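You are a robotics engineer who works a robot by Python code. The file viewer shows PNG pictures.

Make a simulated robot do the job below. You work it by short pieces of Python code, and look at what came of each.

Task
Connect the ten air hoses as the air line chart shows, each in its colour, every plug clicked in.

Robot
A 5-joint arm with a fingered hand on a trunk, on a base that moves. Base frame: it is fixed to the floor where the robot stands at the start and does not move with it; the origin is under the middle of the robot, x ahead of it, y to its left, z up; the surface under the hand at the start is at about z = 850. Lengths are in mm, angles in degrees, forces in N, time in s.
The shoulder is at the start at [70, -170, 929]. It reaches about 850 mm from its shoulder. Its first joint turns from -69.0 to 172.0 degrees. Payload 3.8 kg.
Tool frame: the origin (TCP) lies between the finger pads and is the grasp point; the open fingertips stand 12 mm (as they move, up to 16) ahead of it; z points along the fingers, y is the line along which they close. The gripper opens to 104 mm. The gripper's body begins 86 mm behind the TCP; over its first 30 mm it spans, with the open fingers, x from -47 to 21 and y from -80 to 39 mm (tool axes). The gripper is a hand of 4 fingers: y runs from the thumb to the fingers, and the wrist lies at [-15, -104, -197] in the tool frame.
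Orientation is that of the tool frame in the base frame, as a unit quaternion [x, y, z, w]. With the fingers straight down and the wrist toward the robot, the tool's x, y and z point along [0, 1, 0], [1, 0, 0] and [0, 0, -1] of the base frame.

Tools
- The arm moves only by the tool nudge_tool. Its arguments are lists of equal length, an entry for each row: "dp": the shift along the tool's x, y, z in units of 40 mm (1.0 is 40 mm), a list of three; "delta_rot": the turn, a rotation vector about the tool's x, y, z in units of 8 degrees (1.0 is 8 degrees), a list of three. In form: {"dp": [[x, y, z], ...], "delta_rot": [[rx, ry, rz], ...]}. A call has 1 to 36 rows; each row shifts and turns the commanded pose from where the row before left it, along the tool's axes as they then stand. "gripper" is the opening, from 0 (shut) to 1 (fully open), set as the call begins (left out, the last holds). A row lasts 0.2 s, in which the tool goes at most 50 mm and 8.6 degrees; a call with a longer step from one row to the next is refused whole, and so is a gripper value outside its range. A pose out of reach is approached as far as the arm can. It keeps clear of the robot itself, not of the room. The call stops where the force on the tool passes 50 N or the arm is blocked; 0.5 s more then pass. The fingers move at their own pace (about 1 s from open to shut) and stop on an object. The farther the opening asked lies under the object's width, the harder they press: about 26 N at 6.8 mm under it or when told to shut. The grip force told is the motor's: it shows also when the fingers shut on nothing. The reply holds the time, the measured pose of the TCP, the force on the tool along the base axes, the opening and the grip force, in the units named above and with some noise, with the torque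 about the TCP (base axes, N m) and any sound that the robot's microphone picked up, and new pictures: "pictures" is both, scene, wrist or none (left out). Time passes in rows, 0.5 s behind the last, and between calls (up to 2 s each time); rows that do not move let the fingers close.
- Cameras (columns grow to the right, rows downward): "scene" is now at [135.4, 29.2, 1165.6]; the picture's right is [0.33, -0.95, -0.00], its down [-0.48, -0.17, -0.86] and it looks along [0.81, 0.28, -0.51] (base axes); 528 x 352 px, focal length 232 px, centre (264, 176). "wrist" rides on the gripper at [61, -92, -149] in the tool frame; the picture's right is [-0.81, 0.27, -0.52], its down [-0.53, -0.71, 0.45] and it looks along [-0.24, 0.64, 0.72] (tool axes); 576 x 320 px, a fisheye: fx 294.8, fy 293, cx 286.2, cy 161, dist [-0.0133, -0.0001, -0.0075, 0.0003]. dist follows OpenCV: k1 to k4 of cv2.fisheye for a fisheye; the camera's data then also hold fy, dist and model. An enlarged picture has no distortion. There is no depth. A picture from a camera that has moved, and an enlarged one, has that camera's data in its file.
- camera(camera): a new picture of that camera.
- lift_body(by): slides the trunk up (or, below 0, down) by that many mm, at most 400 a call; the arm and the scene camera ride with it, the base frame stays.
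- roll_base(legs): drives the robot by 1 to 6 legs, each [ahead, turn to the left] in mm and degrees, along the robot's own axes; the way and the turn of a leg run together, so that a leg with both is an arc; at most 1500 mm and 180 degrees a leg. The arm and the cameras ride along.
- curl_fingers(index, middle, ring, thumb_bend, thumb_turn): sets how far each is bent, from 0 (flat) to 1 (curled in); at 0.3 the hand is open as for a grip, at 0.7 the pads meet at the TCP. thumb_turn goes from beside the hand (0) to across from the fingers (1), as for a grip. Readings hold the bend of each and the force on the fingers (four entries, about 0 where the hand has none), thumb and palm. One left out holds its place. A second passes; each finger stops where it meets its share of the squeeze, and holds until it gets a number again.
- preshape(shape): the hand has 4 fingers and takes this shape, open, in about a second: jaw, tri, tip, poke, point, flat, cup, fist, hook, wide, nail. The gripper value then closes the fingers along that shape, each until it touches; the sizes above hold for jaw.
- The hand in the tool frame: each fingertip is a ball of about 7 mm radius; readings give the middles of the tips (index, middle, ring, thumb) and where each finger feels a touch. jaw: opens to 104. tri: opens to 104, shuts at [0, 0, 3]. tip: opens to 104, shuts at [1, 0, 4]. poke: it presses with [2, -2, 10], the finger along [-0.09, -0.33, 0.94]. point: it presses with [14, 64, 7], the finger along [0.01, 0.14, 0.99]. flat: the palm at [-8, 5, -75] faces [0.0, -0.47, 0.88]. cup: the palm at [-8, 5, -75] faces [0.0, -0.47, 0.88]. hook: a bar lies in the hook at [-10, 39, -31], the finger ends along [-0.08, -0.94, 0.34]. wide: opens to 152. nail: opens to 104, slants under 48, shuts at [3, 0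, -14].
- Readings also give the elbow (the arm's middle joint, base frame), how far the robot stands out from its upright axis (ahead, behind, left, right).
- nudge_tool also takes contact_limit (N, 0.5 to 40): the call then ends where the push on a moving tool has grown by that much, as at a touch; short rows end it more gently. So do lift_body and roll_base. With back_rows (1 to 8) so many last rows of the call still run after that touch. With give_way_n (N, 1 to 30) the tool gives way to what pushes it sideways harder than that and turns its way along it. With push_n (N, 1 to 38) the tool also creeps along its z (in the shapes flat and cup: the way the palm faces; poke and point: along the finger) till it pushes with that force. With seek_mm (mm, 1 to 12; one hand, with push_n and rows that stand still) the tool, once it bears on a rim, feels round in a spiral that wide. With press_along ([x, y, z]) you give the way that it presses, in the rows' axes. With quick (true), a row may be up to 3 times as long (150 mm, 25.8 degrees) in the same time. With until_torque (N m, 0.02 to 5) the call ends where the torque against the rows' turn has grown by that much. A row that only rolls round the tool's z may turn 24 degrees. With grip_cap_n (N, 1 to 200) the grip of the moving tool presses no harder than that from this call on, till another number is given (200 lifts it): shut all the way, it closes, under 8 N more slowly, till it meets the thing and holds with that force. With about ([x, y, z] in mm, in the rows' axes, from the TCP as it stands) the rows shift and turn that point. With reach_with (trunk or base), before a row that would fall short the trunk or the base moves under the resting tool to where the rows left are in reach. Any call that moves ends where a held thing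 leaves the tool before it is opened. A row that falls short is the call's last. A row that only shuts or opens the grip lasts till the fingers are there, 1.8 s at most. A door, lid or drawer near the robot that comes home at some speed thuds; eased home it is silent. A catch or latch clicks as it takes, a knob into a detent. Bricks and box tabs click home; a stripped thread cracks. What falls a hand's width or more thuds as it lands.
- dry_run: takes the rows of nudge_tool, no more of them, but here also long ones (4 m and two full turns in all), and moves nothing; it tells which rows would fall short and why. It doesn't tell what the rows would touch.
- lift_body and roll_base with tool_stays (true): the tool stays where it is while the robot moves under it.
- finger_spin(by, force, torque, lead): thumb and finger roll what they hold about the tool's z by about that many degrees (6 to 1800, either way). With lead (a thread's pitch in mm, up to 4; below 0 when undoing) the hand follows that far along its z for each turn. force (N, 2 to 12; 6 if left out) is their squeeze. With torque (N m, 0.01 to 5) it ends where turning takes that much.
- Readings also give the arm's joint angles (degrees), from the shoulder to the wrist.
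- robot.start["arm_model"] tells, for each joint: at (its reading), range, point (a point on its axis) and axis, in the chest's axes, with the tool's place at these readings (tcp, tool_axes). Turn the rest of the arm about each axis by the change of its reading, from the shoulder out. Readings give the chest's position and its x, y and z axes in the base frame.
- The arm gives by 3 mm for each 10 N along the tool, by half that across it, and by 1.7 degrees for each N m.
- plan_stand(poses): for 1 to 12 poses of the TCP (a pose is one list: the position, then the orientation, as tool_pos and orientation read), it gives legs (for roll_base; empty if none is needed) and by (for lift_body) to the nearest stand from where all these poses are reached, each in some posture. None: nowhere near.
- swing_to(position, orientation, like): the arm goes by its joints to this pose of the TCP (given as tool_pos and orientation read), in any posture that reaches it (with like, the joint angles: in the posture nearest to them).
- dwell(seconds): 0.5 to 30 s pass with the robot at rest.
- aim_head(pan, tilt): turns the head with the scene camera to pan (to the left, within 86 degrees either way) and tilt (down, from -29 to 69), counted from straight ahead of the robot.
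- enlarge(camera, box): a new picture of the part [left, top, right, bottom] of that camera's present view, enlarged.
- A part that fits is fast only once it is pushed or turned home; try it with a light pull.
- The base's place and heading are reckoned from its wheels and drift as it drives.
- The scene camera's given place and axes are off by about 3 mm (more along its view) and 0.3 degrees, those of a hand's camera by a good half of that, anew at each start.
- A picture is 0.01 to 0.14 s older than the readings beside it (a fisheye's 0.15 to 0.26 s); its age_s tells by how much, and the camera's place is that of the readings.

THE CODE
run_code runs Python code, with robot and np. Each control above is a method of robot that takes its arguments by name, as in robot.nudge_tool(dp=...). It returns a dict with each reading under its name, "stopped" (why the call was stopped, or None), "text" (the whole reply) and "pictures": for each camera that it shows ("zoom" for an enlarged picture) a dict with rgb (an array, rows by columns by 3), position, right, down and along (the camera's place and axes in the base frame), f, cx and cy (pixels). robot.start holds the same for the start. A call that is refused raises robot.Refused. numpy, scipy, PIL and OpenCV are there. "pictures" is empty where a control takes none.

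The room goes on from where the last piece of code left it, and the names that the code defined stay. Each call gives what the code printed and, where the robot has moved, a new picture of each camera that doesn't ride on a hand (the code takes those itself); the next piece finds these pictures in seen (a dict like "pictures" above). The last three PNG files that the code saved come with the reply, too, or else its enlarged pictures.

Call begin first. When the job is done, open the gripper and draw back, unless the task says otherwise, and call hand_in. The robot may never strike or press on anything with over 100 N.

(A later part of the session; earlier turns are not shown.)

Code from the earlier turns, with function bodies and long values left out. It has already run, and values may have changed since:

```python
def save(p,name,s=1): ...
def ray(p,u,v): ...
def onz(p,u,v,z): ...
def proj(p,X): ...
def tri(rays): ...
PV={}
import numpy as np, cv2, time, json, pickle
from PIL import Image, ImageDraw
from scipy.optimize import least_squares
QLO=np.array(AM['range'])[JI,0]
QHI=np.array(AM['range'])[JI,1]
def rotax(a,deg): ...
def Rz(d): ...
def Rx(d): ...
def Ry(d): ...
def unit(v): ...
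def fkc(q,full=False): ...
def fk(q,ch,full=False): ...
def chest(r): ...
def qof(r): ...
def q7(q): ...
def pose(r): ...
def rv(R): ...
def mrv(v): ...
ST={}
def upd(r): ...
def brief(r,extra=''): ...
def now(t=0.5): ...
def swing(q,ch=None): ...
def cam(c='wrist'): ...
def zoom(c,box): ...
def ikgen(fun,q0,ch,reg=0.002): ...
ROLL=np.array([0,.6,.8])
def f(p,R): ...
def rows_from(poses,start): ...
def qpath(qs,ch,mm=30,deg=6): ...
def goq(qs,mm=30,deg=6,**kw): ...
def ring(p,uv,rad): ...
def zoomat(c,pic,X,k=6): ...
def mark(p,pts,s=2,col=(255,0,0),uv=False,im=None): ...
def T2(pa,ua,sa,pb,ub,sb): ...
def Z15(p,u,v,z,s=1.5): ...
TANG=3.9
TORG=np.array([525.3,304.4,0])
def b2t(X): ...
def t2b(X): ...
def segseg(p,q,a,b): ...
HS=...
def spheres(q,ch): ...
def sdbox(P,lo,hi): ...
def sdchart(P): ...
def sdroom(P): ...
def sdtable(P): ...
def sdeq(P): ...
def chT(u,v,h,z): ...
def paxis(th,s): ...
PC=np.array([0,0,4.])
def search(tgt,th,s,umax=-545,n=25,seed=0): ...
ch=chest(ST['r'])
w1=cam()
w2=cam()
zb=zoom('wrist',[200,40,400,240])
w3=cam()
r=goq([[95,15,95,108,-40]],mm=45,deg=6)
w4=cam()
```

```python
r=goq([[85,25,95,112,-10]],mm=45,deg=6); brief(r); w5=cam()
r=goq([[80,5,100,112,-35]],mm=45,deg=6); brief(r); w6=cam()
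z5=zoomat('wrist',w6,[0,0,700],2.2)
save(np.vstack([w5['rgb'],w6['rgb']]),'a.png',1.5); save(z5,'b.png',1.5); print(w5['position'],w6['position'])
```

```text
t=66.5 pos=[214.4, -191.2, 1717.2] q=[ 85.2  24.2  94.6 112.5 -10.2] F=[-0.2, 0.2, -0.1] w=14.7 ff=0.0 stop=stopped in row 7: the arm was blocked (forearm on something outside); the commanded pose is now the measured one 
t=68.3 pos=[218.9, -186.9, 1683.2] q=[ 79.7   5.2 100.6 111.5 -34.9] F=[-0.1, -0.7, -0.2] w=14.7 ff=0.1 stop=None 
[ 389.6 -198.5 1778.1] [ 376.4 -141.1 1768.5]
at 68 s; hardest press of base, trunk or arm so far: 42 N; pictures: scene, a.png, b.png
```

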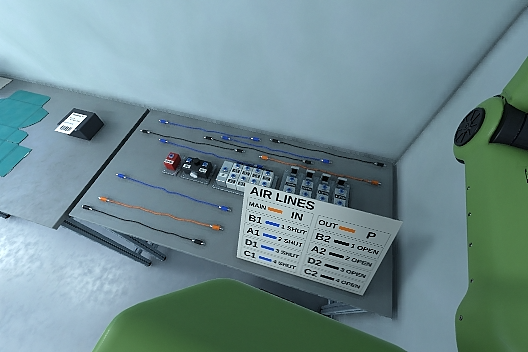

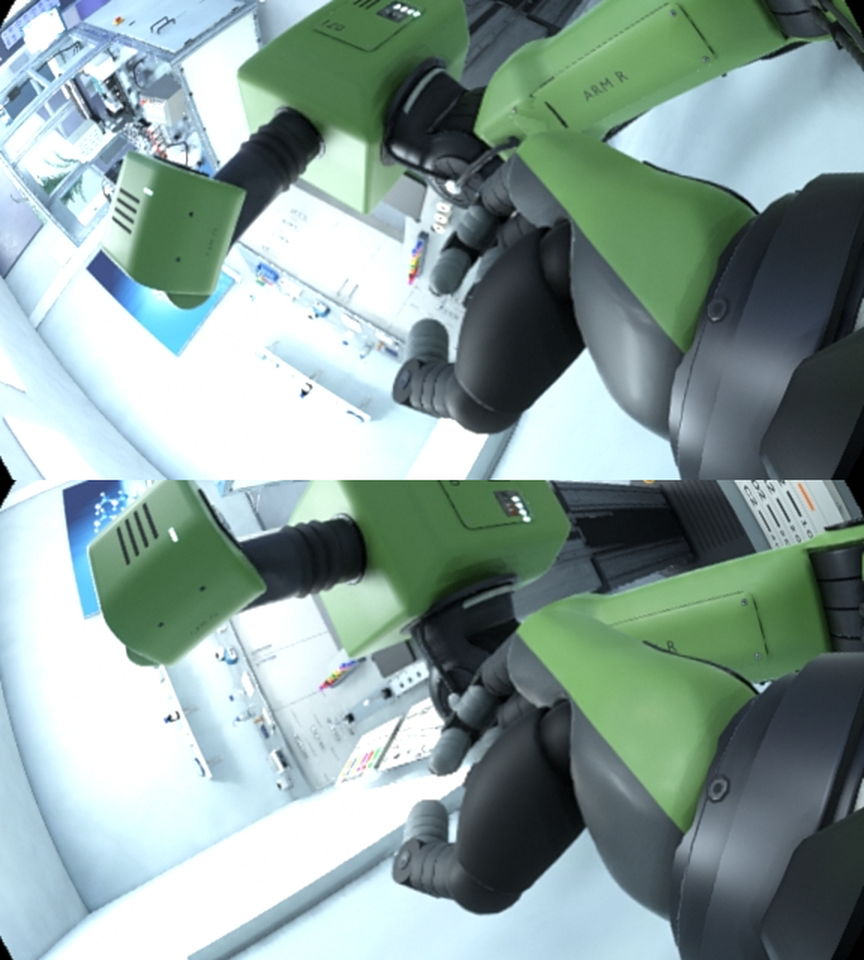

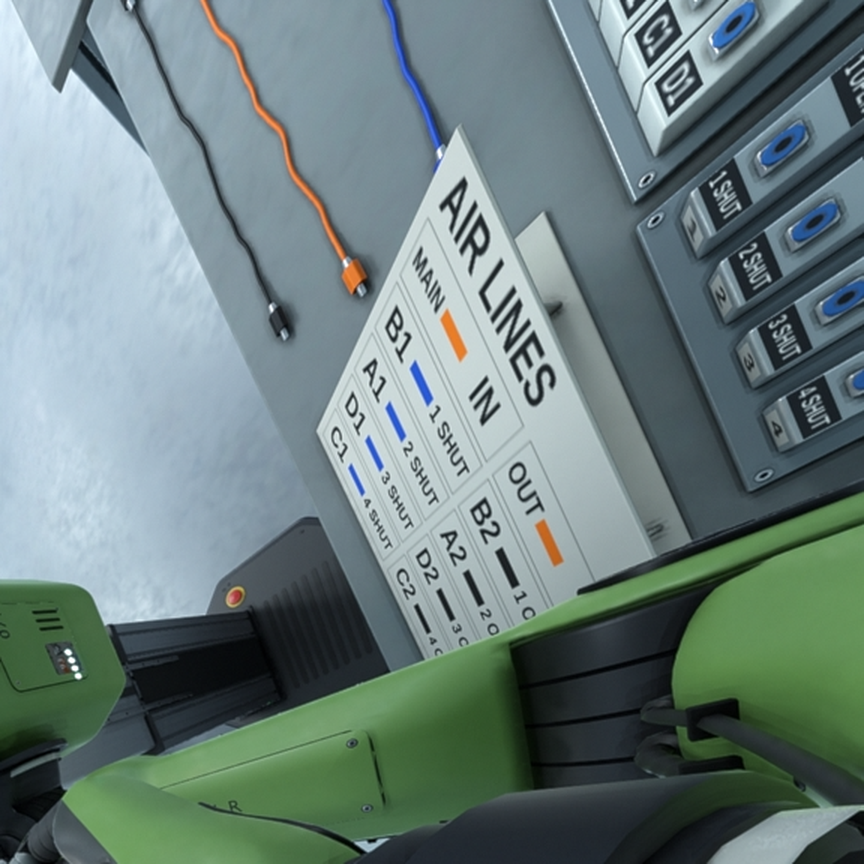

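```python
for z in (100,150,200,250):
    print(z,[Z15(z5,*uv,z).round() for uv in [(302,517),(318,520),(220,585),(207,612),(255,612),(283,700)]])
for uv5,uv4 in [((302,517),(812,612-576)),((220,585),(757,648-576)),((236,596),(774,656-576))]:
    print(T2(z5,uv5,1.5,w4,uv4,1.8))
p,R,pts,axs=fk([85.2,24.2,94.6,112.5,-10.2],chest(ST['r']),True); print(b2t(pts))
print('table edge',[b2t(Z15(z5,*uv,850)).round() for uv in [(90,15),(200,220),(390,670)]])
print('chest',[T2(z5,(125,675),1.5,w4,(718,665-576),1.8)])
# table legs
P=PV[(0,69)]
print('legs', [b2t(onz(P,u/1.3,v/1.3,0)).round() for u,v in [(140,333),(165,318)]])
P=PV[(70,69)]
print('legs', [b2t(onz(P,(u-686)/1.3,v/1.3,0)).round() for u,v in [(990,185),(1006,192)]])
```

```text
100 [array([ 67., 294., 100.]), array([ 94., 262., 100.]), array([-158.,  281.,  100.]), array([-217.,  236.,  100.]), array([-99., 148., 100.]), array([-110., -134.,  100.])]
150 [array([ 76., 281., 150.]), array([102., 250., 150.]), array([-142.,  269.,  150.]), array([-199.,  224.,  150.]), array([-85., 140., 150.]), array([ -96., -134.,  150.])]
200 [array([ 86., 268., 200.]), array([111., 238., 200.]), array([-126.,  256.,  200.]), array([-181.,  213.,  200.]), array([-71., 131., 200.]), array([ -81., -134.,  200.])]
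250 [array([ 95., 255., 250.]), array([119., 225., 250.]), array([-110.,  243.,  250.]), array([-163.,  202.,  250.]), array([-56., 122., 250.]), array([ -67., -135.,  250.])]
(array([147.24, 151.24, 554.82]), 24.2)
(array([-156.29,  259.98,  104.29]), 19.6)
(array([-86.47, 174.71, 237.05]), 18.0)
[[-482.44 -372.31 1478.38]
 [-487.01 -441.36 1478.38]
 [-185.83 -600.65 1482.  ]
 [-155.97 -605.45 1765.48]
 [-201.14 -582.38 1744.25]]
table edge [array([-314.,  562.,  850.]), array([-301.,  236.,  850.]), array([-317., -448.,  850.])]
chest [(array([ 107.94,  -40.36, 1282.25]), 5.4)]
legs [array([-326.,  619.,    0.]), array([-268.,  518.,    0.])]
legs [array([-338.,  594.,    0.]), array([-276.,  521.,    0.])]
at 68 s; hardest press of base, trunk or arm so far: 42 N; pictures: none, as the robot has not moved
```

```python
lib6 = r'''
SOCK={'MAIN':(20.4,279.5),'IN':(19.6,198.4),'OUT':(19.6,128.4),'P':(21.7,42),'A1':(0,0),'B1':(0,-42),'C1':(0,-84.2),'D1':(0,-126.4),'A2':(50.3,0),'B2':(50.3,-42.2),'C2':(50.3,-84.4),'D2':(50.3,-126.6),
 '1S':(-1.4,-223),'2S':(-1.4,-286.3),'3S':(-1.4,-349.6),'4S':(-1.4,-412.9),'1O':(48.6,-223.2),'2O':(48.6,-286.5),'3O':(48.6,-349.8),'4O':(48.6,-413.1)}
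ZS=908.
SOCK={k:np.array([v[0],v[1],ZS]) for k,v in SOCK.items()}
DONE=[]
def sdroom(P): return np.minimum(292-P[:,0],P[:,1]+650)
def chestT(r=None):
    c,C=chest(r or ST['r']); return b2t(c),Rz(-TANG)@C
def standT(r=None):
    c,C=chestT(r); return np.array([c[0],c[1],np.degrees(np.arctan2(C[1,0],C[0,0])),c[2]])
def poseT(r=None):
    p,R=pose(r or ST['r']); return b2t(p),Rz(-TANG)@R
def picT(p):
    p=dict(p); p['position']=b2t(p['position'])
    for k in ('right','down','along'): p[k]=Rz(-TANG)@np.array(p[k])
    return p
def sdplugs(P,skip=()):
    d=np.full(len(P),999.)
    for n in DONE:
        if n in skip: continue
        s=SOCK[n]; dz=np.maximum(0,P[:,2]-(ZS+45)); d=np.minimum(d,np.hypot(np.hypot(P[:,0]-s[0],P[:,1]-s[1]),dz)-7)
    return d
NH=len(HS)
def clearances(q,ch,skip=()):
    """per sphere clearance: hard things (chart, walls), low things (table, equipment, plugs)"""
    C,r=spheres(q,ch)
    return np.minimum(sdchart(C),sdroom(C))-r, np.minimum(np.minimum(sdtable(C),sdeq(C)),sdplugs(C,skip))-r
COL=np.array([[x,y] for x in (-95,-180,-275) for y in (-150,0,150)],float)
CHB=np.array([[x,y,z] for x in (115,0,-100) for y in (-150,-75,0,75,150) for z in (-215,-100)],float)
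def sdbox2(P,lo,hi): return sdbox(np.atleast_2d(P),lo,hi)
def baseclear(u,v,h,z=1478):
    c=np.array([[u,v]]); R=Rz(h)
    d=[sdbox2(c,[-300,490],[285,560])[0]-345,sdbox2(c,[-365,565],[285,640])[0]-345,sdbox2(c,[-300,-620],[285,-555])[0]-345,v+655-345,sdbox2(c,[-3000,-700],[-1140,-20])[0]-345,150-u-345]
    P=c+COL@R[:2,:2].T; d+=[sdbox2(P,[-317,-625],[285,560]).min(),sdbox2(P,[-380,565],[285,1700]).min()]
    B=np.array([u,v,z])+CHB@R.T; d.append(sdchart(B).min()); d.append(sdtable(B).min()-60)
    return np.array(d)
def pathclear(qs,chs,skip=(),n=12):
    if not isinstance(chs,list): chs=[chs]*len(qs)
    h=999;l=999;lb=999
    for i in range(len(qs)-1):
        for t in np.linspace(0,1,n):
            a,b=clearances(np.array(qs[i])*(1-t)+np.array(qs[i+1])*t,(chs[i][0]*(1-t)+chs[i+1][0]*t,chs[i][1]),skip)
            h=min(h,a.min()); l=min(l,b[:NH].min()); lb=min(lb,b[NH:].min())
    return round(h,1),round(l,1),round(lb,1)
def wrap(a): return (a+180)%360-180
def legsclear(st,legs,q):
    u,v,h,z=st; m=999; ma=999
    for d,t in legs:
        n=max(2,int(abs(d)/30+abs(t)/6))
        for i in range(n):
            hh=np.radians(h+t/n/2); u+=d/n*np.cos(hh); v+=d/n*np.sin(hh); h+=t/n
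            m=min(m,baseclear(u,v,h,z).min())
            if q is not None:
                a,b=clearances(q,chT(u,v,h,z)); ma=min(ma,a.min(),b.min())
            if m<-5: return m,ma,(u,v,h)
    return m,ma,(u,v,h)
def planbase(goal,q=None,st=None,minc=18):
    st=standT() if st is None else st; u,v,h,z=st; gu,gv,gh=goal[:3]; c=[]
    m0=min(minc,baseclear(*st).min()-1,baseclear(gu,gv,gh,z).min()-1)
    for a in (0,-60,-120,-200,-280,-360,80,160):
      for b in (0,60,120,200,280,360,-80,-160):
        p1=np.array([u,v])+a*np.array([np.cos(np.radians(h)),np.sin(np.radians(h))]); p2=np.array([gu,gv])-b*np.array([np.cos(np.radians(gh)),np.sin(np.radians(gh))])
        D=np.linalg.norm(p2-p1); an=np.degrees(np.arctan2(*(p2-p1)[::-1]))
        for sg in (1,-1):
            hh=wrap(an+(0 if sg>0 else 180)) if D>3 else h
            L=[[a,0],[0,wrap(hh-h)],[sg*D,0],[0,wrap(gh-hh)],[b,0]]
            L=[[float(round(x,1)),float(round(y,1))] for x,y in L if abs(x)>3 or abs(y)>0.3]
            c.append((sum(abs(x)/4+abs(y)+8 for x,y in L),L))
    c.sort(key=lambda x:x[0])
    for cost,L in c:
        if legsclear(st,L,None)[0]<m0: continue
        m,ma,e=legsclear(st,L,q)
        if ma>40: return L,round(m),round(ma)
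    return None
def drive(goal,**kw):
    pl=planbase(goal,qof(ST['r'])); print('base plan',pl)
    if pl is None: raise Exception('no base path')
    if not pl[0]: return ST['r']
    r=upd(robot.roll_base(legs=pl[0],**kw)); print('stand',standT().round(1),r['stopped']); return r
def safego(qs,minh=25,minl=8,skip=(),**kw):
    if np.ndim(qs)==1: qs=[qs]
    c=pathclear([qof(ST['r'])]+list(qs),chestT(),skip)
    if c[0]<minh or c[1]<minl or c[2]<25: raise Exception(f'path not clear {c}')
    r=goq(qs,**kw)
    if r['stopped']: print('STOP',r['stopped'])
    return r
def trunk(z,minh=25,minl=8,skip=(),**kw):
    c,C=chestT(); q=qof(ST['r']); d=z-c[2]
    cl=pathclear([q,q],[(c,C),(c+[0,0,d],C)],skip); st=standT()
    if cl[0]<minh or cl[1]<minl or baseclear(*st[:3],z)[-2:].min()<15: raise Exception(f'trunk path not clear {cl}')
    r=ST['r']
    while abs(d)>0.3:
        s=float(np.clip(d,-400,400)); r=upd(robot.lift_body(by=s,**kw)); d-=s
        if r['stopped']: print('STOP',r['stopped']); break
    return r
def f_pick(X,p,s,th=(35,45),tiltw=200,pc=None):
    p=unit(p); pc=PC if pc is None else pc
    def f(P,R):
        pt=R.T@p; t=np.degrees(np.arctan2(s*pt[0],pt[2]))
        return np.r_[P+R@pc-X,200*pt[1],tiltw*R[2,1],4*max(0,th[0]-t),4*max(0,t-th[1]),200*max(0,R[2,2]+0.2)]
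    return f
def f_ins(X,pa,pc=None):
    pc=PC if pc is None else pc
    return lambda P,R: np.r_[P+R@pc-X,200*(R@pa-[0,0,-1])]
QM=np.array([8,5,12,8,8.])
def search2(funs,n=12,seed=0,fix=None,near=None,extra=None,want=60,skip=(),samez=False,init=None):
    rng=np.random.default_rng(seed); k=len(funs); out=[]
    lo=np.r_[-1000,-310,-110,np.tile(np.r_[QLO+QM,950],k)]; hi=np.r_[-230,1000,110,np.tile(np.r_[QHI-QM,1478],k)]
    def parts(x):
        b=x[:3] if fix is None else np.array(fix[:3],float); E=[];Cc=[];Lw=[];B=[];X=[]
        for i,fn in enumerate(funs):
            y=x[3+6*i:9+6*i]; z=x[8] if samez else y[5]; ch=chT(*b,z); P,R=fk(y[:5],ch); E.append(fn(P,R))
            a,l=clearances(y[:5],ch,skip); Cc.append(a); Lw.append(l[2:]); B.append(baseclear(*b,z))
            if extra: X.append(np.atleast_1d(extra(i,y[:5],P,R)))
        return np.concatenate(E),np.concatenate(Cc),np.array(Lw),np.concatenate(B),(np.concatenate(X) if X else np.zeros(0))
    wl=np.r_[np.full(NH-2,8.),np.full(16,90.)]
    def f(x):
        E,Cc,Lw,B,X=parts(x)
        o=[E,0.08*np.maximum(0,want-Cc),0.08*np.maximum(0,wl-Lw).ravel(),0.2*np.maximum(0,40-B),X]
        for i in range(k):
            y=x[3+6*i:9+6*i]; o.append([0.03*max(0,35-y[2]),0.02*max(0,abs(y[3])-85),0.02*max(0,y[1]-65),0.02*max(0,y[2]-110)])
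        if near is not None: o.append(0.002*(x[:3]-near[:3])*[1,1,4])
        return np.concatenate(o)
    for i in range(n):
        x0=np.r_[rng.uniform([-650,-240,-70],[-350,500,70]),np.concatenate([rng.uniform([0,-15,20,-100,-150,1150],[70,60,100,60,150,1470]) for j in range(k)])]
        if near is not None and i%2==0: x0[:3]=np.clip(near[:3],lo[:3]+1,hi[:3]-1)
        if init is not None and i==0: x0=np.clip(np.array(init,float),lo+.01,hi-.01)
        s_=least_squares(f,x0,bounds=(lo,hi),x_scale=np.r_[8,8,1,np.tile([1,1,1,1,1,8],k)],max_nfev=45,ftol=1e-4)
        E,Cc,Lw,B,X=parts(s_.x); x=s_.x.copy()
        if fix is not None: x[:3]=fix[:3]
        if samez: x[8::6]=x[8]
        if np.linalg.norm(E)<4: out.append(dict(cost=round(s_.cost,2),hard=round(Cc.min()),low=round(Lw[:,:NH-2].min()),base=round(B.min()),x=x))
    out.sort(key=lambda a:a['cost']); return out
def show(o,m=3):
    for a in o[:m]:
        x=a['x']; s=f"c={a['cost']} hard={a['hard']} low={a['low']} base={a['base']} stand={x[:3].round()}"
        for i in range((len(x)-3)//6):
            y=x[3+6*i:9+6*i]; rr=fk(y[:5],chT(*x[:3],y[5]))[1]@ROLL
            s+=f" | q={y.round().astype(int).tolist()} az={np.degrees(np.arctan2(rr[1],rr[0])):.0f}"
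        print(s)
'''
open('lib6.py','w').write(lib6); exec(lib6)
print(standT(),baseclear(*standT()))
t0=time.time()
o=search2([f_pick(np.array([-197,-5,857]),[0,-1,0],-1,(38,42)),f_ins(SOCK['P']+[0,0,13],paxis(40,-1))],n=14); show(o,6); print(time.time()-t0)
```

```text
[-545.66 -267.61   -3.79 1478.3 ] [451.44 506.98  33.08  42.39 249.34 350.66 313.55 721.56 329.37 366.68]
c=0.0 hard=61 low=8 base=65 stand=[-809.  221.   61.] | q=[-40, 55, 87, -77, 70, 1370] az=-45 | q=[-36, 68, 48, -7, 163, 1362] az=-1
c=0.0 hard=107 low=8 base=95 stand=[-817.  279.   41.] | q=[-23, 61, 101, -85, 46, 1266] az=-45 | q=[27, 55, 69, -85, 123, 1177] az=-49
c=0.0 hard=107 low=8 base=76 stand=[-797.  223.   54.] | q=[-37, 59, 98, -85, 64, 1328] az=-45 | q=[13, 54, 54, -83, 150, 1315] az=-63
c=0.01 hard=107 low=8 base=40 stand=[-750.  626.   16.] | q=[-6, 56, 59, -31, 17, 1311] az=-45 | q=[70, 52, 31, -58, 74, 1049] az=-46
c=0.03 hard=107 low=8 base=40 stand=[-715.  405.   11.] | q=[-3, 54, 121, -91, 11, 1145] az=-45 | q=[26, 30, 56, -38, 89, 1366] az=-25
c=0.06 hard=107 low=8 base=40 stand=[-750.  631.   14.] | q=[-1, 54, 56, -30, 11, 1314] az=-45 | q=[73, 50, 25, -53, 70, 1062] az=-44
30.386273622512817
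at 68 s; hardest press of base, trunk or arm so far: 42 N; pictures: none, as the robot has not moved
```

```python
print(planbase([-800,260,45],qof(ST['r'])))
r=upd(robot.roll_base(legs=[[-150,0]],contact_limit=15)); brief(r); print(standT())
r=drive([-800,260,45]); print(r['robot x, y, heading'],r['stands out'])
r=upd(robot.aim_head(pan=-55,tilt=48)); H=picT(r['pictures']['scene'])
mark(H,SOCK.values(),2).save('a.png')
```

```text
([[-200.0, 0.0], [0.0, 99.9], [517.3, 0.0], [0.0, -51.1]], 23, 93)
t=71.8 pos=[70.0, -187.5, 1683.1] q=[ 79.8   5.5 100.6 111.4 -34.9] F=[0.6, -0.4, -1.0] w=14.7 ff=0.1 stop=None 
[-693.99 -258.5    -3.75 1478.8 ]
base plan ([[0.0, 105.3], [529.2, 0.0], [0.0, -56.6]], 44, 142)
stand [-832.4  252.8   46.6 1478.7] None
[-320.3, 497.0, 50.4] [490.0, 272.0, 309.0, 309.0]
at 84 s; hardest press of base, trunk or arm so far: 42 N; pictures: scene, a.png
```

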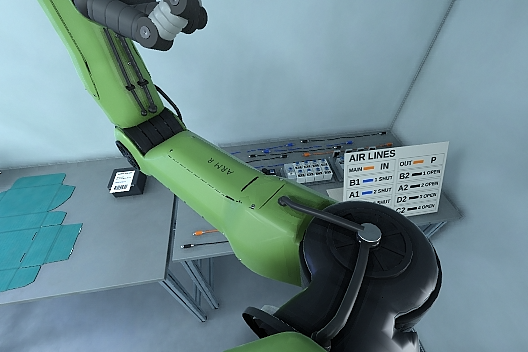

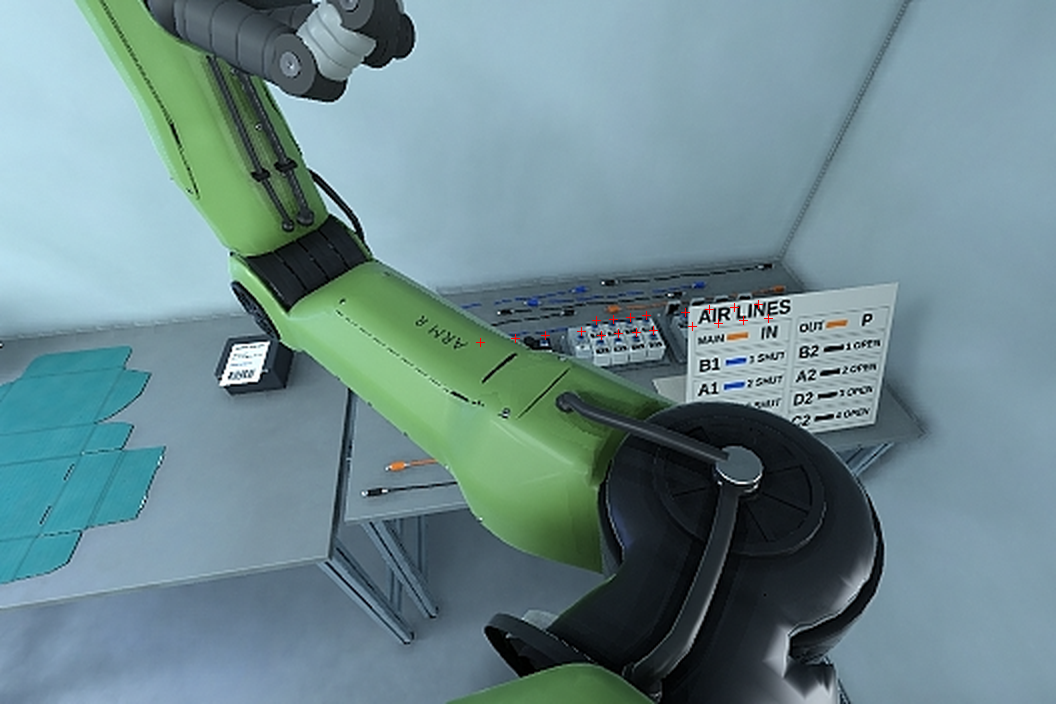

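```python
r=upd(robot.preshape(shape='tip'))
r=upd(robot.nudge_tool(dp=[[0,0,0]]*5,delta_rot=[[0,0,0]]*5,gripper=0.14))
r=upd(robot.aim_head(pan=-20,tilt=10)); H=picT(r['pictures']['scene']); hc=H['position']
chh=chestT()
def ikbest(fun,ch,n=12,seed=0,q0=None,minh=40):
    rng=np.random.default_rng(seed); best=None; q0=qof(ST['r']) if q0 is None else np.array(q0,float)
    for i in range(n):
        s=q0 if i==0 else rng.uniform([-30,-15,20,-100,-160],[120,80,120,100,160])
        q,e=ikgen(fun,s,ch)
        if e>2: continue
        a,b=clearances(q,ch)
        c=np.abs((q-q0)*[1,1,1,.6,.4]).sum()+(1000 if a.min()<minh else 0)
        if best is None or c<best[0]: best=(c,q)
    return None if best is None else best[1]
QV=[]
for d in ([0,-1,0],[0,1,0],[-1,0,0],[1,0,0]):
    def f(P,R): 
        v=P-hc; L=np.linalg.norm(v); vc=chh[1].T@v
        return np.r_[200*(R.T@v/L-d),max(0,abs(L-400)-120),max(0,1250-P[2]),max(0,150-vc[0]),max(0,vc[2]-100)]
    q=ikbest(f,chh); QV.append(q); print(d,q,None if q is None else fk(q,chh)[0])
```

```text
[0, -1, 0] [  68.09   -1.59   89.05  114.37 -128.  ] [-469.7   342.39 1613.18]
[0, 1, 0] [ 64.44  22.33 102.08 -16.28 163.3 ] [-256.49  450.4  1848.12]
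[-1, 0, 0] [ 60.36  10.46 114.36  20.11  72.53] [-463.17  426.55 1825.67]
[1, 0, 0] [  81.31    6.97   50.87   58.59 -110.1 ] [-232.75  501.56 1843.18]
at 89 s; hardest press of base, trunk or arm so far: 42 N; pictures: scene
```

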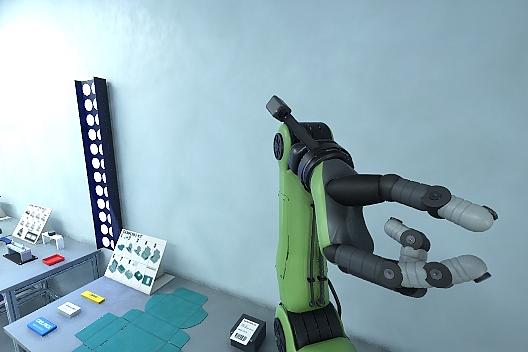

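```python
lib7=r'''
def look(X):
    c,C=chestT(); v=C.T@(np.array(X)-c)-[70,0,225]
    pan=np.clip(np.degrees(np.arctan2(v[1],v[0])),-85,85); tilt=np.clip(-np.degrees(np.arctan2(v[2],np.hypot(v[0],v[1])-40)),-28,68)
    r=upd(robot.aim_head(pan=float(pan),tilt=float(tilt))); return picT(r['pictures']['scene'])
def camT(c='wrist'): return picT(cam(c))
def zoomT(c,pic,X,k=6): return picT(zoomat(c,pic,X,k))
'''
open('lib7.py','w').write(lib7); exec(lib7)
ims=[]
for i in (2,1,3):
    r=safego(QV[i],mm=40,deg=6); r=now(); P,R=poseT(); H=look(P-R[:,2]*50); z=zoomT('scene',H,P-R[:,2]*50,3)
    if i==1: g=[P+R@[x,0,zz] for x in range(-60,61,20) for zz in range(-140,21,20)]
    else: g=[P+R@[0,y,zz] for y in range(-80,61,20) for zz in range(-140,21,20)]
    im=mark(z,g,1.6,(255,255,0)); mark(z,[P],1.6,im=im); mark(z,[P+R@[20,0,0] if i==1 else P+R@[0,20,0]],1.6,(0,255,255),im=im); ims.append(np.array(im)); print(qof(r),r['stopped'])
save(np.vstack(ims),'a.png')
```

```text
[ 60.6  10.4 114.2  20.1  72.4] None
[ 64.3  22.4 102.3 -16.4 163.3] None
[  81.2    7.    50.8   58.6 -109.8] None
at 112 s; hardest press of base, trunk or arm so far: 42 N; pictures: scene, a.png
```

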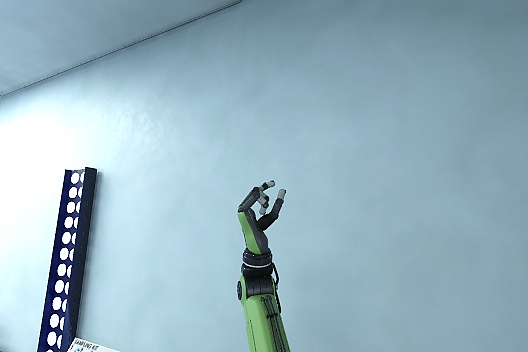

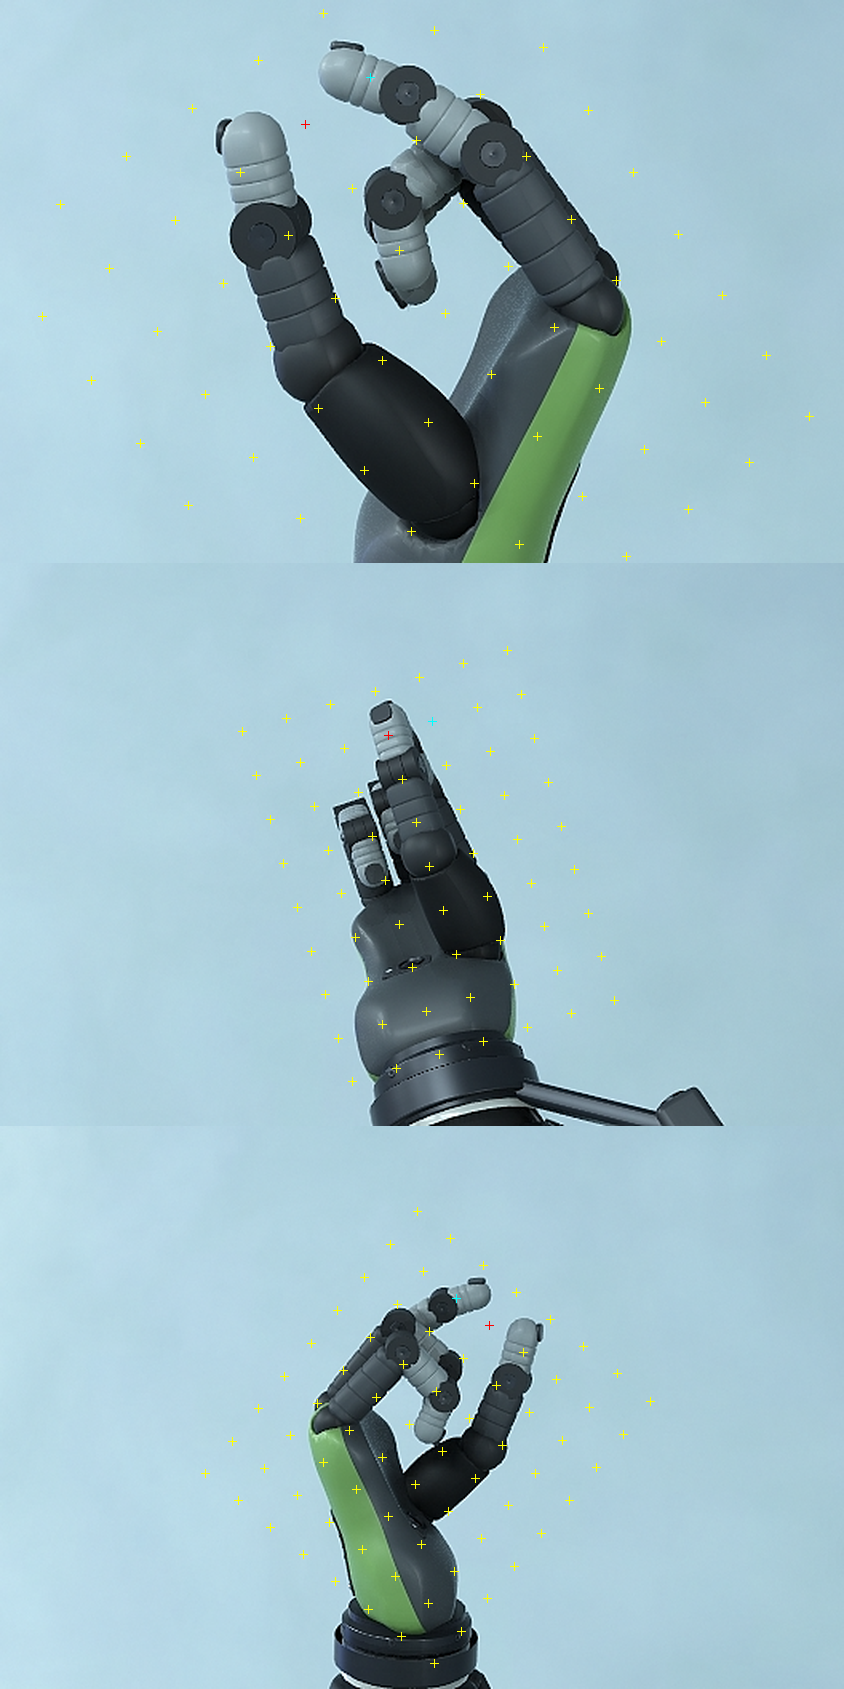

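```python
lib8=r'''
HS=np.array([[0,14,4,7.2],[0,-14.5,4,7.5],[0,26,-9,7.5],[1,34,-33,8.5],[3,33,-56,9.5],[5,32,-79,11],[0,-24,-17,9.5],[1,-28,-33,10],[2,-32,-49,12],[4,-29,-76,18],[2,-22,-98,19],
 [-10,35,-26,8.5],[-10,6.5,-28,7.5],[-29,23,-35,8.5],[-27,-5,-40,8],[-31,25,-60,10],[-32,20,-85,14],[-30,-5,-105,18],[0,10,-100,17],
 [-15,-38,-116,35],[-15,-71,-153,42],[61,-98,-155,24],[35,-85,-155,10]],float)
NH=len(HS)
'''
open('lib8.py','w').write(lib8); exec(lib8)
H=look([-100,300,860]); print(standT())
r=safego([[60,10,80,0,-60],[20,20,100,-40,0]],mm=40,deg=6)
H=look([-100,300,860]); save(H,'a.png',2)
t0=time.time()
o=search2([f_pick(np.array([-217,461,857]),[0,1,0],1,(44,46)),f_ins(SOCK['MAIN']+[0,0,18],paxis(45,1))],n=10,near=standT()); show(o,6); print(time.time()-t0)
```

```text
[-832.25  252.49   46.61 1478.3 ]
c=0.02 hard=257 low=6 base=80 stand=[-790.  221.   58.] | q=[-4, 23, 71, -14, 87, 1437] az=43 | q=[18, 37, 35, -10, -14, 1474] az=16
c=0.02 hard=218 low=6 base=105 stand=[-794.  268.   60.] | q=[-24, 50, 107, -35, 116, 1286] az=43 | q=[14, 54, 75, -75, 14, 1259] az=-20
c=0.02 hard=249 low=6 base=75 stand=[-838.  272.   63.] | q=[-22, 49, 92, -24, 117, 1326] az=43 | q=[15, 48, 37, -22, 1, 1413] az=2
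c=0.04 hard=233 low=6 base=60 stand=[-773.  152.   50.] | q=[12, 8, 52, -10, 67, 1461] az=43 | q=[23, 29, 62, -37, -26, 1378] az=17
c=0.04 hard=194 low=6 base=119 stand=[-720.  266.   51.] | q=[-17, 21, 101, -31, 83, 1362] az=43 | q=[-3, 46, 89, -49, 2, 1354] az=9
c=0.04 hard=252 low=6 base=80 stand=[-750.  150.   46.] | q=[5, 4, 88, -38, 63, 1341] az=43 | q=[26, 21, 46, -20, -35, 1455] az=22
18.624093532562256
at 121 s; hardest press of base, trunk or arm so far: 42 N; pictures: scene, a.png
```

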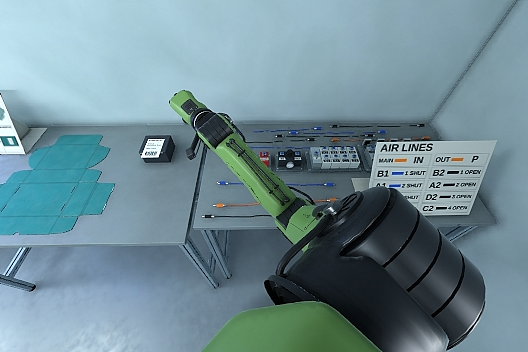

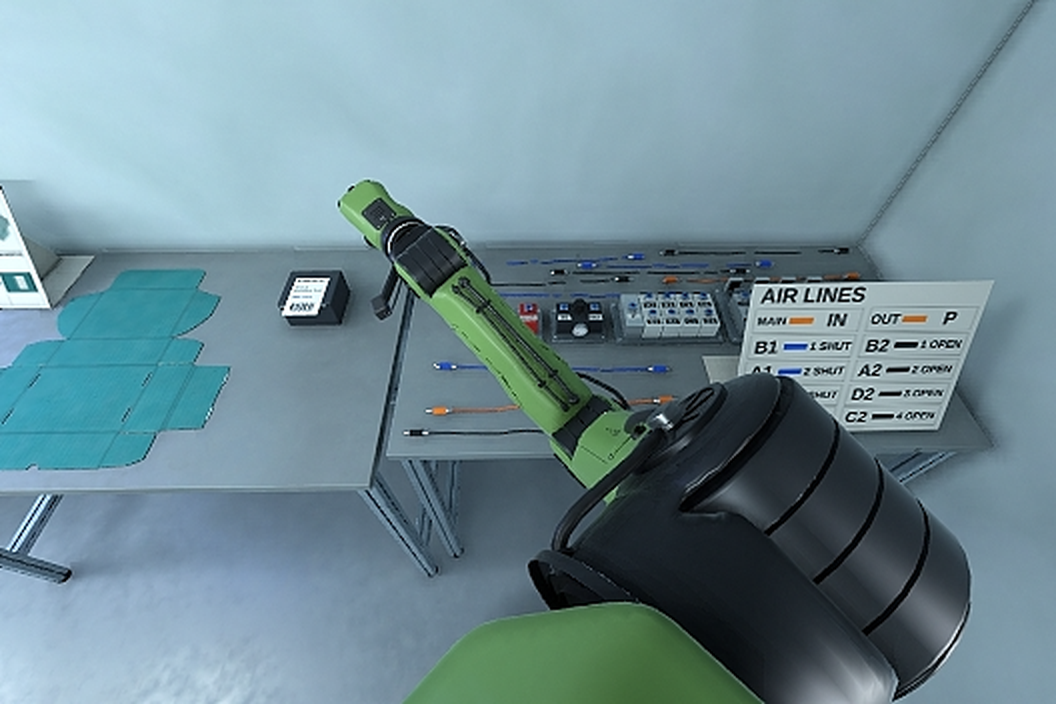

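```python
lib9=r'''
from scipy.optimize import minimize
def frame(p,roll=0):
    p=unit(p); ref=np.array([0,0,1.]) if abs(p[2])<0.9 else np.array([1.,0,0])
    a=unit(np.cross(ref,p)); b=np.cross(p,a); c,s=np.cos(np.radians(roll)),np.sin(np.radians(roll))
    return p,a*c+b*s,b*c-a*s
def hexpts(X,p,roll=0,r=7.0):
    p,a,b=frame(p,roll); an=np.radians(np.arange(6)*60)
    ring_=r*(np.outer(np.cos(an),a)+np.outer(np.sin(an),b))
    return np.vstack([X+13*p+ring_,X-13*p+ring_])
def cylpts(X,p,t0,r0,t1,r1):
    p,a,b=frame(p); an=np.radians(np.arange(16)*22.5); c=np.outer(np.cos(an),a)+np.outer(np.sin(an),b)
    return np.vstack([X+t0*p+r0*c,X+t1*p+r1*c])
def drawplug(im,pic,X,p,s,roll=0,col=(255,0,255)):
    d=ImageDraw.Draw(im)
    for pts in (hexpts(X,p,roll),cylpts(X,p,13,2.8,25.5,2.5),cylpts(X,p,-13,4.7,-23,3)):
        uv=(proj(pic,pts)+0.5)*s-0.5; h=cv2.convexHull(uv.astype(np.float32))[:,0]
        d.line([tuple(x) for x in h]+[tuple(h[0])],fill=col)
    return im
def colprob(rgb,col):
    im=rgb.astype(np.float32); r,g,b=im[...,0],im[...,1],im[...,2]
    if col=='o': return np.clip(((r-b)/(r+10)-0.05)/0.5,0,1)
    if col=='b': return np.clip(((b-g)/(b+10)-0.15)/0.35,0,1)
    v=im.mean(2); bg=np.percentile(v,60); return np.clip((0.62*bg-v)/(0.24*bg),0,1)
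def polysum(pr,uv,S=3):
    h=cv2.convexHull(uv.astype(np.float32))[:,0]; m=np.zeros(pr.shape,np.uint8)
    cv2.fillConvexPoly(m,np.round(((h+0.5)*S-0.5)*16).astype(np.int32),255,cv2.LINE_AA,4)
    return float((pr*m).sum())/255
def fitplug(pics,X0,az0,col,z=856.1,free=False,rad=14,el0=0):
    if isinstance(pics,dict): pics=[pics]
    D=[]
    for pic in pics:
        X0=np.array(X0,float); uv=proj(pic,X0); sc=np.linalg.norm(proj(pic,X0+pic['right'])-uv); Rr=int((22+rad)*sc)
        x0,y0=max(0,int(uv[0])-Rr),max(0,int(uv[1])-Rr); S=3 if sc<3.5 else 1
        pr=colprob(pic['rgb'],col)[y0:int(uv[1])+Rr,x0:int(uv[0])+Rr]
        D.append((pic,cv2.resize(pr,None,fx=S,fy=S,interpolation=cv2.INTER_LINEAR)-0.5,np.array([x0,y0]),S,sc))
    def geo(x):
        el=np.radians(x[4]) if free else 0; a=np.radians(x[2])
        return np.array([x[0],x[1],x[3] if free else z]),np.array([np.cos(a)*np.cos(el),np.sin(a)*np.cos(el),np.sin(el)])
    def cost(x):
        pts=hexpts(*geo(x)); return -sum(polysum(pr,proj(pic,pts)-o,S)/(S*sc)**2 for pic,pr,o,S,sc in D)/len(D)
    ex=[X0[2] if len(X0)>2 else z,el0] if free else []
    g=np.arange(-rad,rad+1,4); best=min(((cost(np.r_[X0[0]+a,X0[1]+b,az0,ex]),a,b) for a in g for b in g))
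    x=np.r_[X0[0]+best[1],X0[1]+best[2],az0,ex]
    for st in (1,0.3):
        sim=np.vstack([x,x+np.diag(np.array([3,3,12,3,10][:len(x)])*st)]); s=minimize(cost,x,method='Nelder-Mead',options=dict(initial_simplex=sim,xatol=0.03,fatol=0.02)); x=s.x
    X,p=geo(x); return X,p,-s.fun
def azof(p): return float(np.degrees(np.arctan2(p[1],p[0])))
def cropim(im,uv,R): return im.crop((int(uv[0]-R),int(uv[1]-R),int(uv[0]+R),int(uv[1]+R)))
def plugview(pic,X,p,size=400,mm=45,roll=0,draw=True):
    uv=proj(pic,X); sc=np.linalg.norm(proj(pic,X+pic['right'])-uv); s=size/(2*mm*sc)
    sub=dict(pic); x0,y0=uv-mm*sc
    M=np.array([[s,0,-(x0+0.5)*s+0.5*s+ (0.5*s-0.5)],[0,s,-(y0+0.5)*s+0.5*s+(0.5*s-0.5)]])
    sub['cx']=pic['cx']-x0; sub['cy']=pic['cy']-y0
    im=Image.fromarray(cv2.warpAffine(pic['rgb'],M,(size,size),flags=cv2.INTER_CUBIC))
    if draw: drawplug(im,sub,X,p,s,roll)
    return np.array(im)
def localize(c='scene',names=None,apply=True,H=None,verbose=True):
    global TANG,TORG
    H=H or camT(c); names=names or [n for n in SOCK if n not in DONE]; obs=[]; used=set()
    for cen in ([20,230,908],[25,-60,908],[25,-320,908]):
        u,v=proj(H,cen)
        if not(10<u<H['rgb'].shape[1]-10 and 10<v<H['rgb'].shape[0]-10): continue
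        z=zoomT(c,H,cen,6 if np.linalg.norm(H['position']-cen)>750 else 4.5)
        for n in names:
            if n in used: continue
            uv=proj(z,SOCK[n]); sc=np.linalg.norm(proj(z,SOCK[n]+z['right'])-uv)
            if not(8<uv[0]<z['rgb'].shape[1]-8 and 8<uv[1]<z['rgb'].shape[0]-8): continue
            b=ring(z,uv,8*sc)
            if b: obs.append((n,onz(z,b[0],b[1],ZS))); used.add(n)
    if len(obs)<2: print('too few',obs); return None
    A=np.array([o[1][:2] for o in obs]); B=np.array([SOCK[o[0]][:2] for o in obs]); keep=np.ones(len(A),bool)
    for it in range(3):
        a=A[keep]-A[keep].mean(0); b=B[keep]-B[keep].mean(0); an=np.degrees(np.arctan2((a[:,0]*b[:,1]-a[:,1]*b[:,0]).sum(),(a*b).sum()+3000))
        R2=Rz(an)[:2,:2]; t=B[keep].mean(0)-R2@A[keep].mean(0); e=np.linalg.norm(A@R2.T+t-B,axis=1); keep=e<max(2,2.5*np.median(e))
    if verbose: print('localize',[o[0] for o in obs],'rot %.2f'%an,'shift',(B-A)[keep].mean(0),'res',e.round(1))
    if apply:
        TANG=TANG-an; TORG=TORG-Rz(TANG)@np.r_[t,0]
    return an,t
'''
open('lib9.py','w').write(lib9); exec(lib9)
localize(); localize()
H=camT('scene'); z=zoomT('scene',H,[-217,461,857]); X,p,sc=fitplug(z,[-217,461,856],90,'o'); print(X,azof(p),sc)
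save(plugview(z,X,p),'a.png')
o=search2([f_pick(X,p,1,(44,46))],n=8,fix=standT()); show(o,6)
```

```text
localize ['MAIN', 'IN', 'OUT', 'P', 'A1', 'B1', 'C1', 'D1', 'A2', 'B2', 'C2', 'D2', '1O'] rot -0.86 shift [18.05 -5.82] res [0.2 0.8 0.4 0.4 0.2 0.1 0.3 0.4 0.2 0.1 0.2 0.4 1.2]
localize ['MAIN', 'IN', 'OUT', 'P', 'A1', 'B1', 'C1', 'D1', 'A2', 'B2', 'C2', 'D2', '1O'] rot -0.01 shift [-0.01  0.01] res [0.2 0.9 0.4 0.5 0.2 0.1 0.4 0.4 0.2 0.1 0.2 0.4 1.2]
[-216.51  465.31  856.1 ] 94.419667725545 162.62376782451787
at 121 s; hardest press of base, trunk or arm so far: 42 N; pictures: a.png
```

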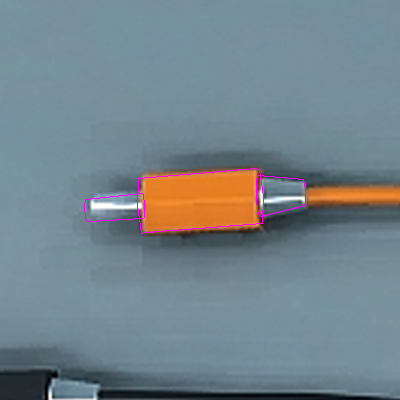

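```python
st=standT(); print(st)
for h in (52,58,64):
    o=search2([f_pick(X,p,1,(44.5,45.5))],n=4,fix=[st[0],st[1],h]); show(o,2)
```

```text
[-811.73  258.95   45.75 1477.6 ]
c=0.05 hard=268 low=5 base=86 stand=[-812.  259.   64.] | q=[-22, 45, 89, -19, 111, 1351] az=47
c=0.05 hard=268 low=5 base=86 stand=[-812.  259.   64.] | q=[-22, 45, 89, -19, 111, 1351] az=47
at 121 s; hardest press of base, trunk or arm so far: 42 N; pictures: none, as the robot has not moved
```

```python
lib10=r'''
def solvez(fun,q0,z0,st=None,zlim=(950,1485),reg=0.003,zreg=0.001):
    st=standT() if st is None else st; c,C=chestT() if st is None else chT(*st[:3],0)
    x0=np.r_[np.clip(q0,QLO+1.5,QHI-1.5),np.clip(z0,zlim[0]+.1,zlim[1]-.1)]
    def f(x):
        P,R=fk(x[:5],(c+[0,0,x[5]],C)); return np.r_[fun(P,R),reg*(x[:5]-x0[:5]),zreg*(x[5]-x0[5])]
    s=least_squares(f,x0,bounds=(np.r_[QLO+1,zlim[0]],np.r_[QHI-1,zlim[1]]),x_scale=[1,1,1,1,1,8])
    P,R=fk(s.x[:5],(c+[0,0,s.x[5]],C)); return s.x[:5],s.x[5],float(np.linalg.norm(fun(P,R)))
def grip(w,rows=1,**kw): return upd(robot.nudge_tool(dp=[[0,0,0]]*rows,delta_rot=[[0,0,0]]*rows,gripper=float(w/104),**kw))
def moveto(q,z,lift=0,**kw):
    """trunk up first, arm, then trunk down"""
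    zc=standT()[3]
    if z>zc: trunk(z); return safego(q,**kw)
    safego(q,**kw); return trunk(z)
def fkerr():
    P,R=poseT(); P2,R2=fk(qof(ST['r']),chestT()); return P-P2,rv(R@R2.T)
'''
open('lib10.py','w').write(lib10); exec(lib10)
r=drive([st[0],st[1],64]); H=look([0,100,900]); localize(H=H)
z=zoomT('scene',H,X); X,p,sc=fitplug(z,X,90,'o'); print(X,azof(p),sc)
q,zt,e=solvez(f_pick(X,p,1,(44,46)),[-22,45,89,-19,111],1351); print(q,zt,e)
grip(30)
r=moveto(q,zt+50,mm=40); r=now(); brief(r); print(poseT()[0],fkerr())
W=camT(); zw=zoomT('wrist',W,X,4); X2,p2,sc=fitplug(zw,X,azof(p),'o'); print(X2,azof(p2),sc)
save(np.hstack([cv2.resize(W['rgb'],(720,400)),plugview(zw,X2,p2)]),'a.png')
H=look(X)
```

```text
base plan ([[0.0, 18.3]], 86, 303)
stand [-811.4  258.4   64.4 1477.6] None
localize ['MAIN', 'IN', 'OUT', 'P', 'A1', 'B1', 'C1', 'D1', 'A2', 'B2', 'C2', 'D2', '1O'] rot -0.43 shift [-1.62 -5.75] res [0.2 0.9 0.5 0.6 0.2 0.2 0.3 0.4 0.2 0.1 0.3 0.4 1.1]
[-205.62  455.34  856.1 ] 81.95266534520113 -146.45009824249095
[-32.25  68.87 113.53 -48.48 144.22] 1236.8410843280626 11.564653545576704
t=132.1 pos=[263.3, 751.6, 910.1] q=[-32.4  69.1 113.4 -48.2 144.3] F=[0.3, -0.02, 0.71] w=31.7 ff=0.0 stop=None 
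[-204.01  457.73  910.1 ] (array([ 0.1 , -0.18,  0.42]), array([ 0.02, -0.01,  0.03]))
[-218.22  466.24  856.1 ] 102.27939636318291 -15.40145717913617
at 133 s; hardest press of base, trunk or arm so far: 42 N; pictures: scene, a.png
```

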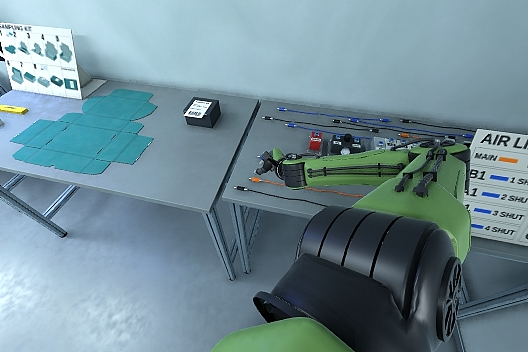

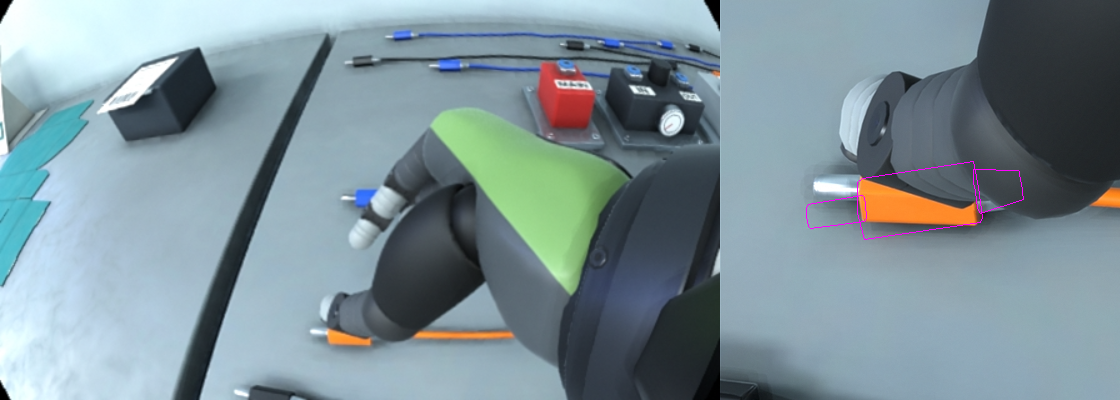

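```python
lib11=r'''
def f_loose(X,Rt,pc=None,w=20):
    pc=PC if pc is None else pc
    return lambda P,R: np.r_[P+R@pc-X,w*np.radians(rv(R@Rt.T))]
def ikloose(X,Rt,q0,ch=None,pc=None):
    q,e=ikgen(f_loose(X,Rt,pc),q0,ch or chestT(),reg=0.001); return q
UP=np.array([0,0,1.])
'''
open('lib11.py','w').write(lib11); exec(lib11)
X=np.array([-216.5,465.3,856.1]); p=unit([np.cos(np.radians(94.4)),np.sin(np.radians(94.4)),0])
q,zt,e=solvez(f_pick(X+UP,p,1,(44,46)),[-22,45,89,-19,111],1351); print(q,zt,e)
st=standT(); Rt=fk(q,chT(*st[:3],zt))[1]
qv=ikloose(X+40*UP-45*p,Rt,q,chT(*st[:3],zt+40))
r=moveto(qv,zt+40); r=now(); brief(r)
W=camT(); zw=zoomT('wrist',W,X,4); X2,p2,sc=fitplug(zw,X,azof(p),'o'); print(X2,azof(p2),sc)
save(np.hstack([cv2.resize(W['rgb'],(720,400)),plugview(zw,X2,p2)]),'a.png')
```

```text
[-21.48  43.84  88.55 -18.64 110.01] 1358.3186114579353 0.0003140439654539934
t=137.2 pos=[258.6, 712.2, 898.8] q=[-28.6  50.3  88.8 -14.5 117.9] F=[-0.17, 0.11, 0.03] w=31.7 ff=0.1 stop=None 
[-216.68  467.37  856.1 ] 90.74611251183674 153.22367797643756
at 137 s; hardest press of base, trunk or arm so far: 42 N; pictures: scene, a.png
```

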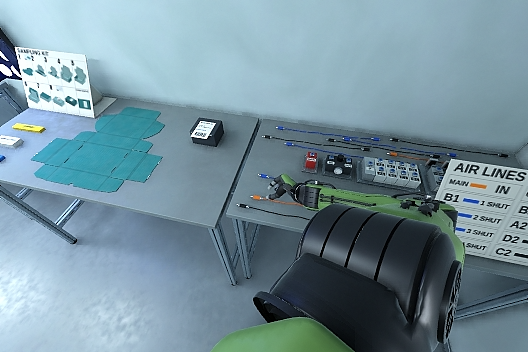

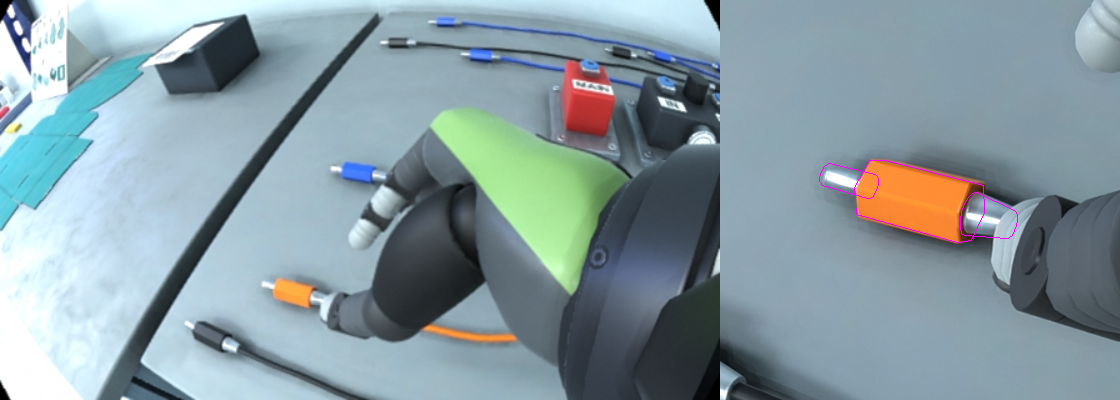

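```python
X,p=X2,p2; PC=np.array([0.1,-0.6,3.9])
q,zt,e=solvez(f_pick(X+1.5*UP-2*p,p,1,(44,46)),q,zt); print(q,zt,e)
r=moveto(q,zt+20); r=now(); brief(r); P,R=poseT(); print(P+R@PC-X,r['fingertips'])
r=upd(robot.lift_body(by=-24,contact_limit=3)); print(r['text']); P,R=poseT(); print(P+R@PC-X,[ (P+R@np.array(t)).round(1) for t in r['fingertips']])
W=camT(); zw=zoomT('wrist',W,X,4); save(plugview(zw,X,p,600),'a.png')
```

```text
[-4.75 28.14 51.74  2.54 93.76] 1484.9999999999998 2.7615744635566024
Traceback (most recent call last):
  File "code29", line 4, in <module>
    r=moveto(q,zt+20); r=now(); brief(r); P,R=poseT(); print(P+R@PC-X,r['fingertips'])
Exception: path not clear (np.float64(311.3), np.float64(0.7), np.float64(91.4))
at 139 s; hardest press of base, trunk or arm so far: 42 N; pictures: scene
```

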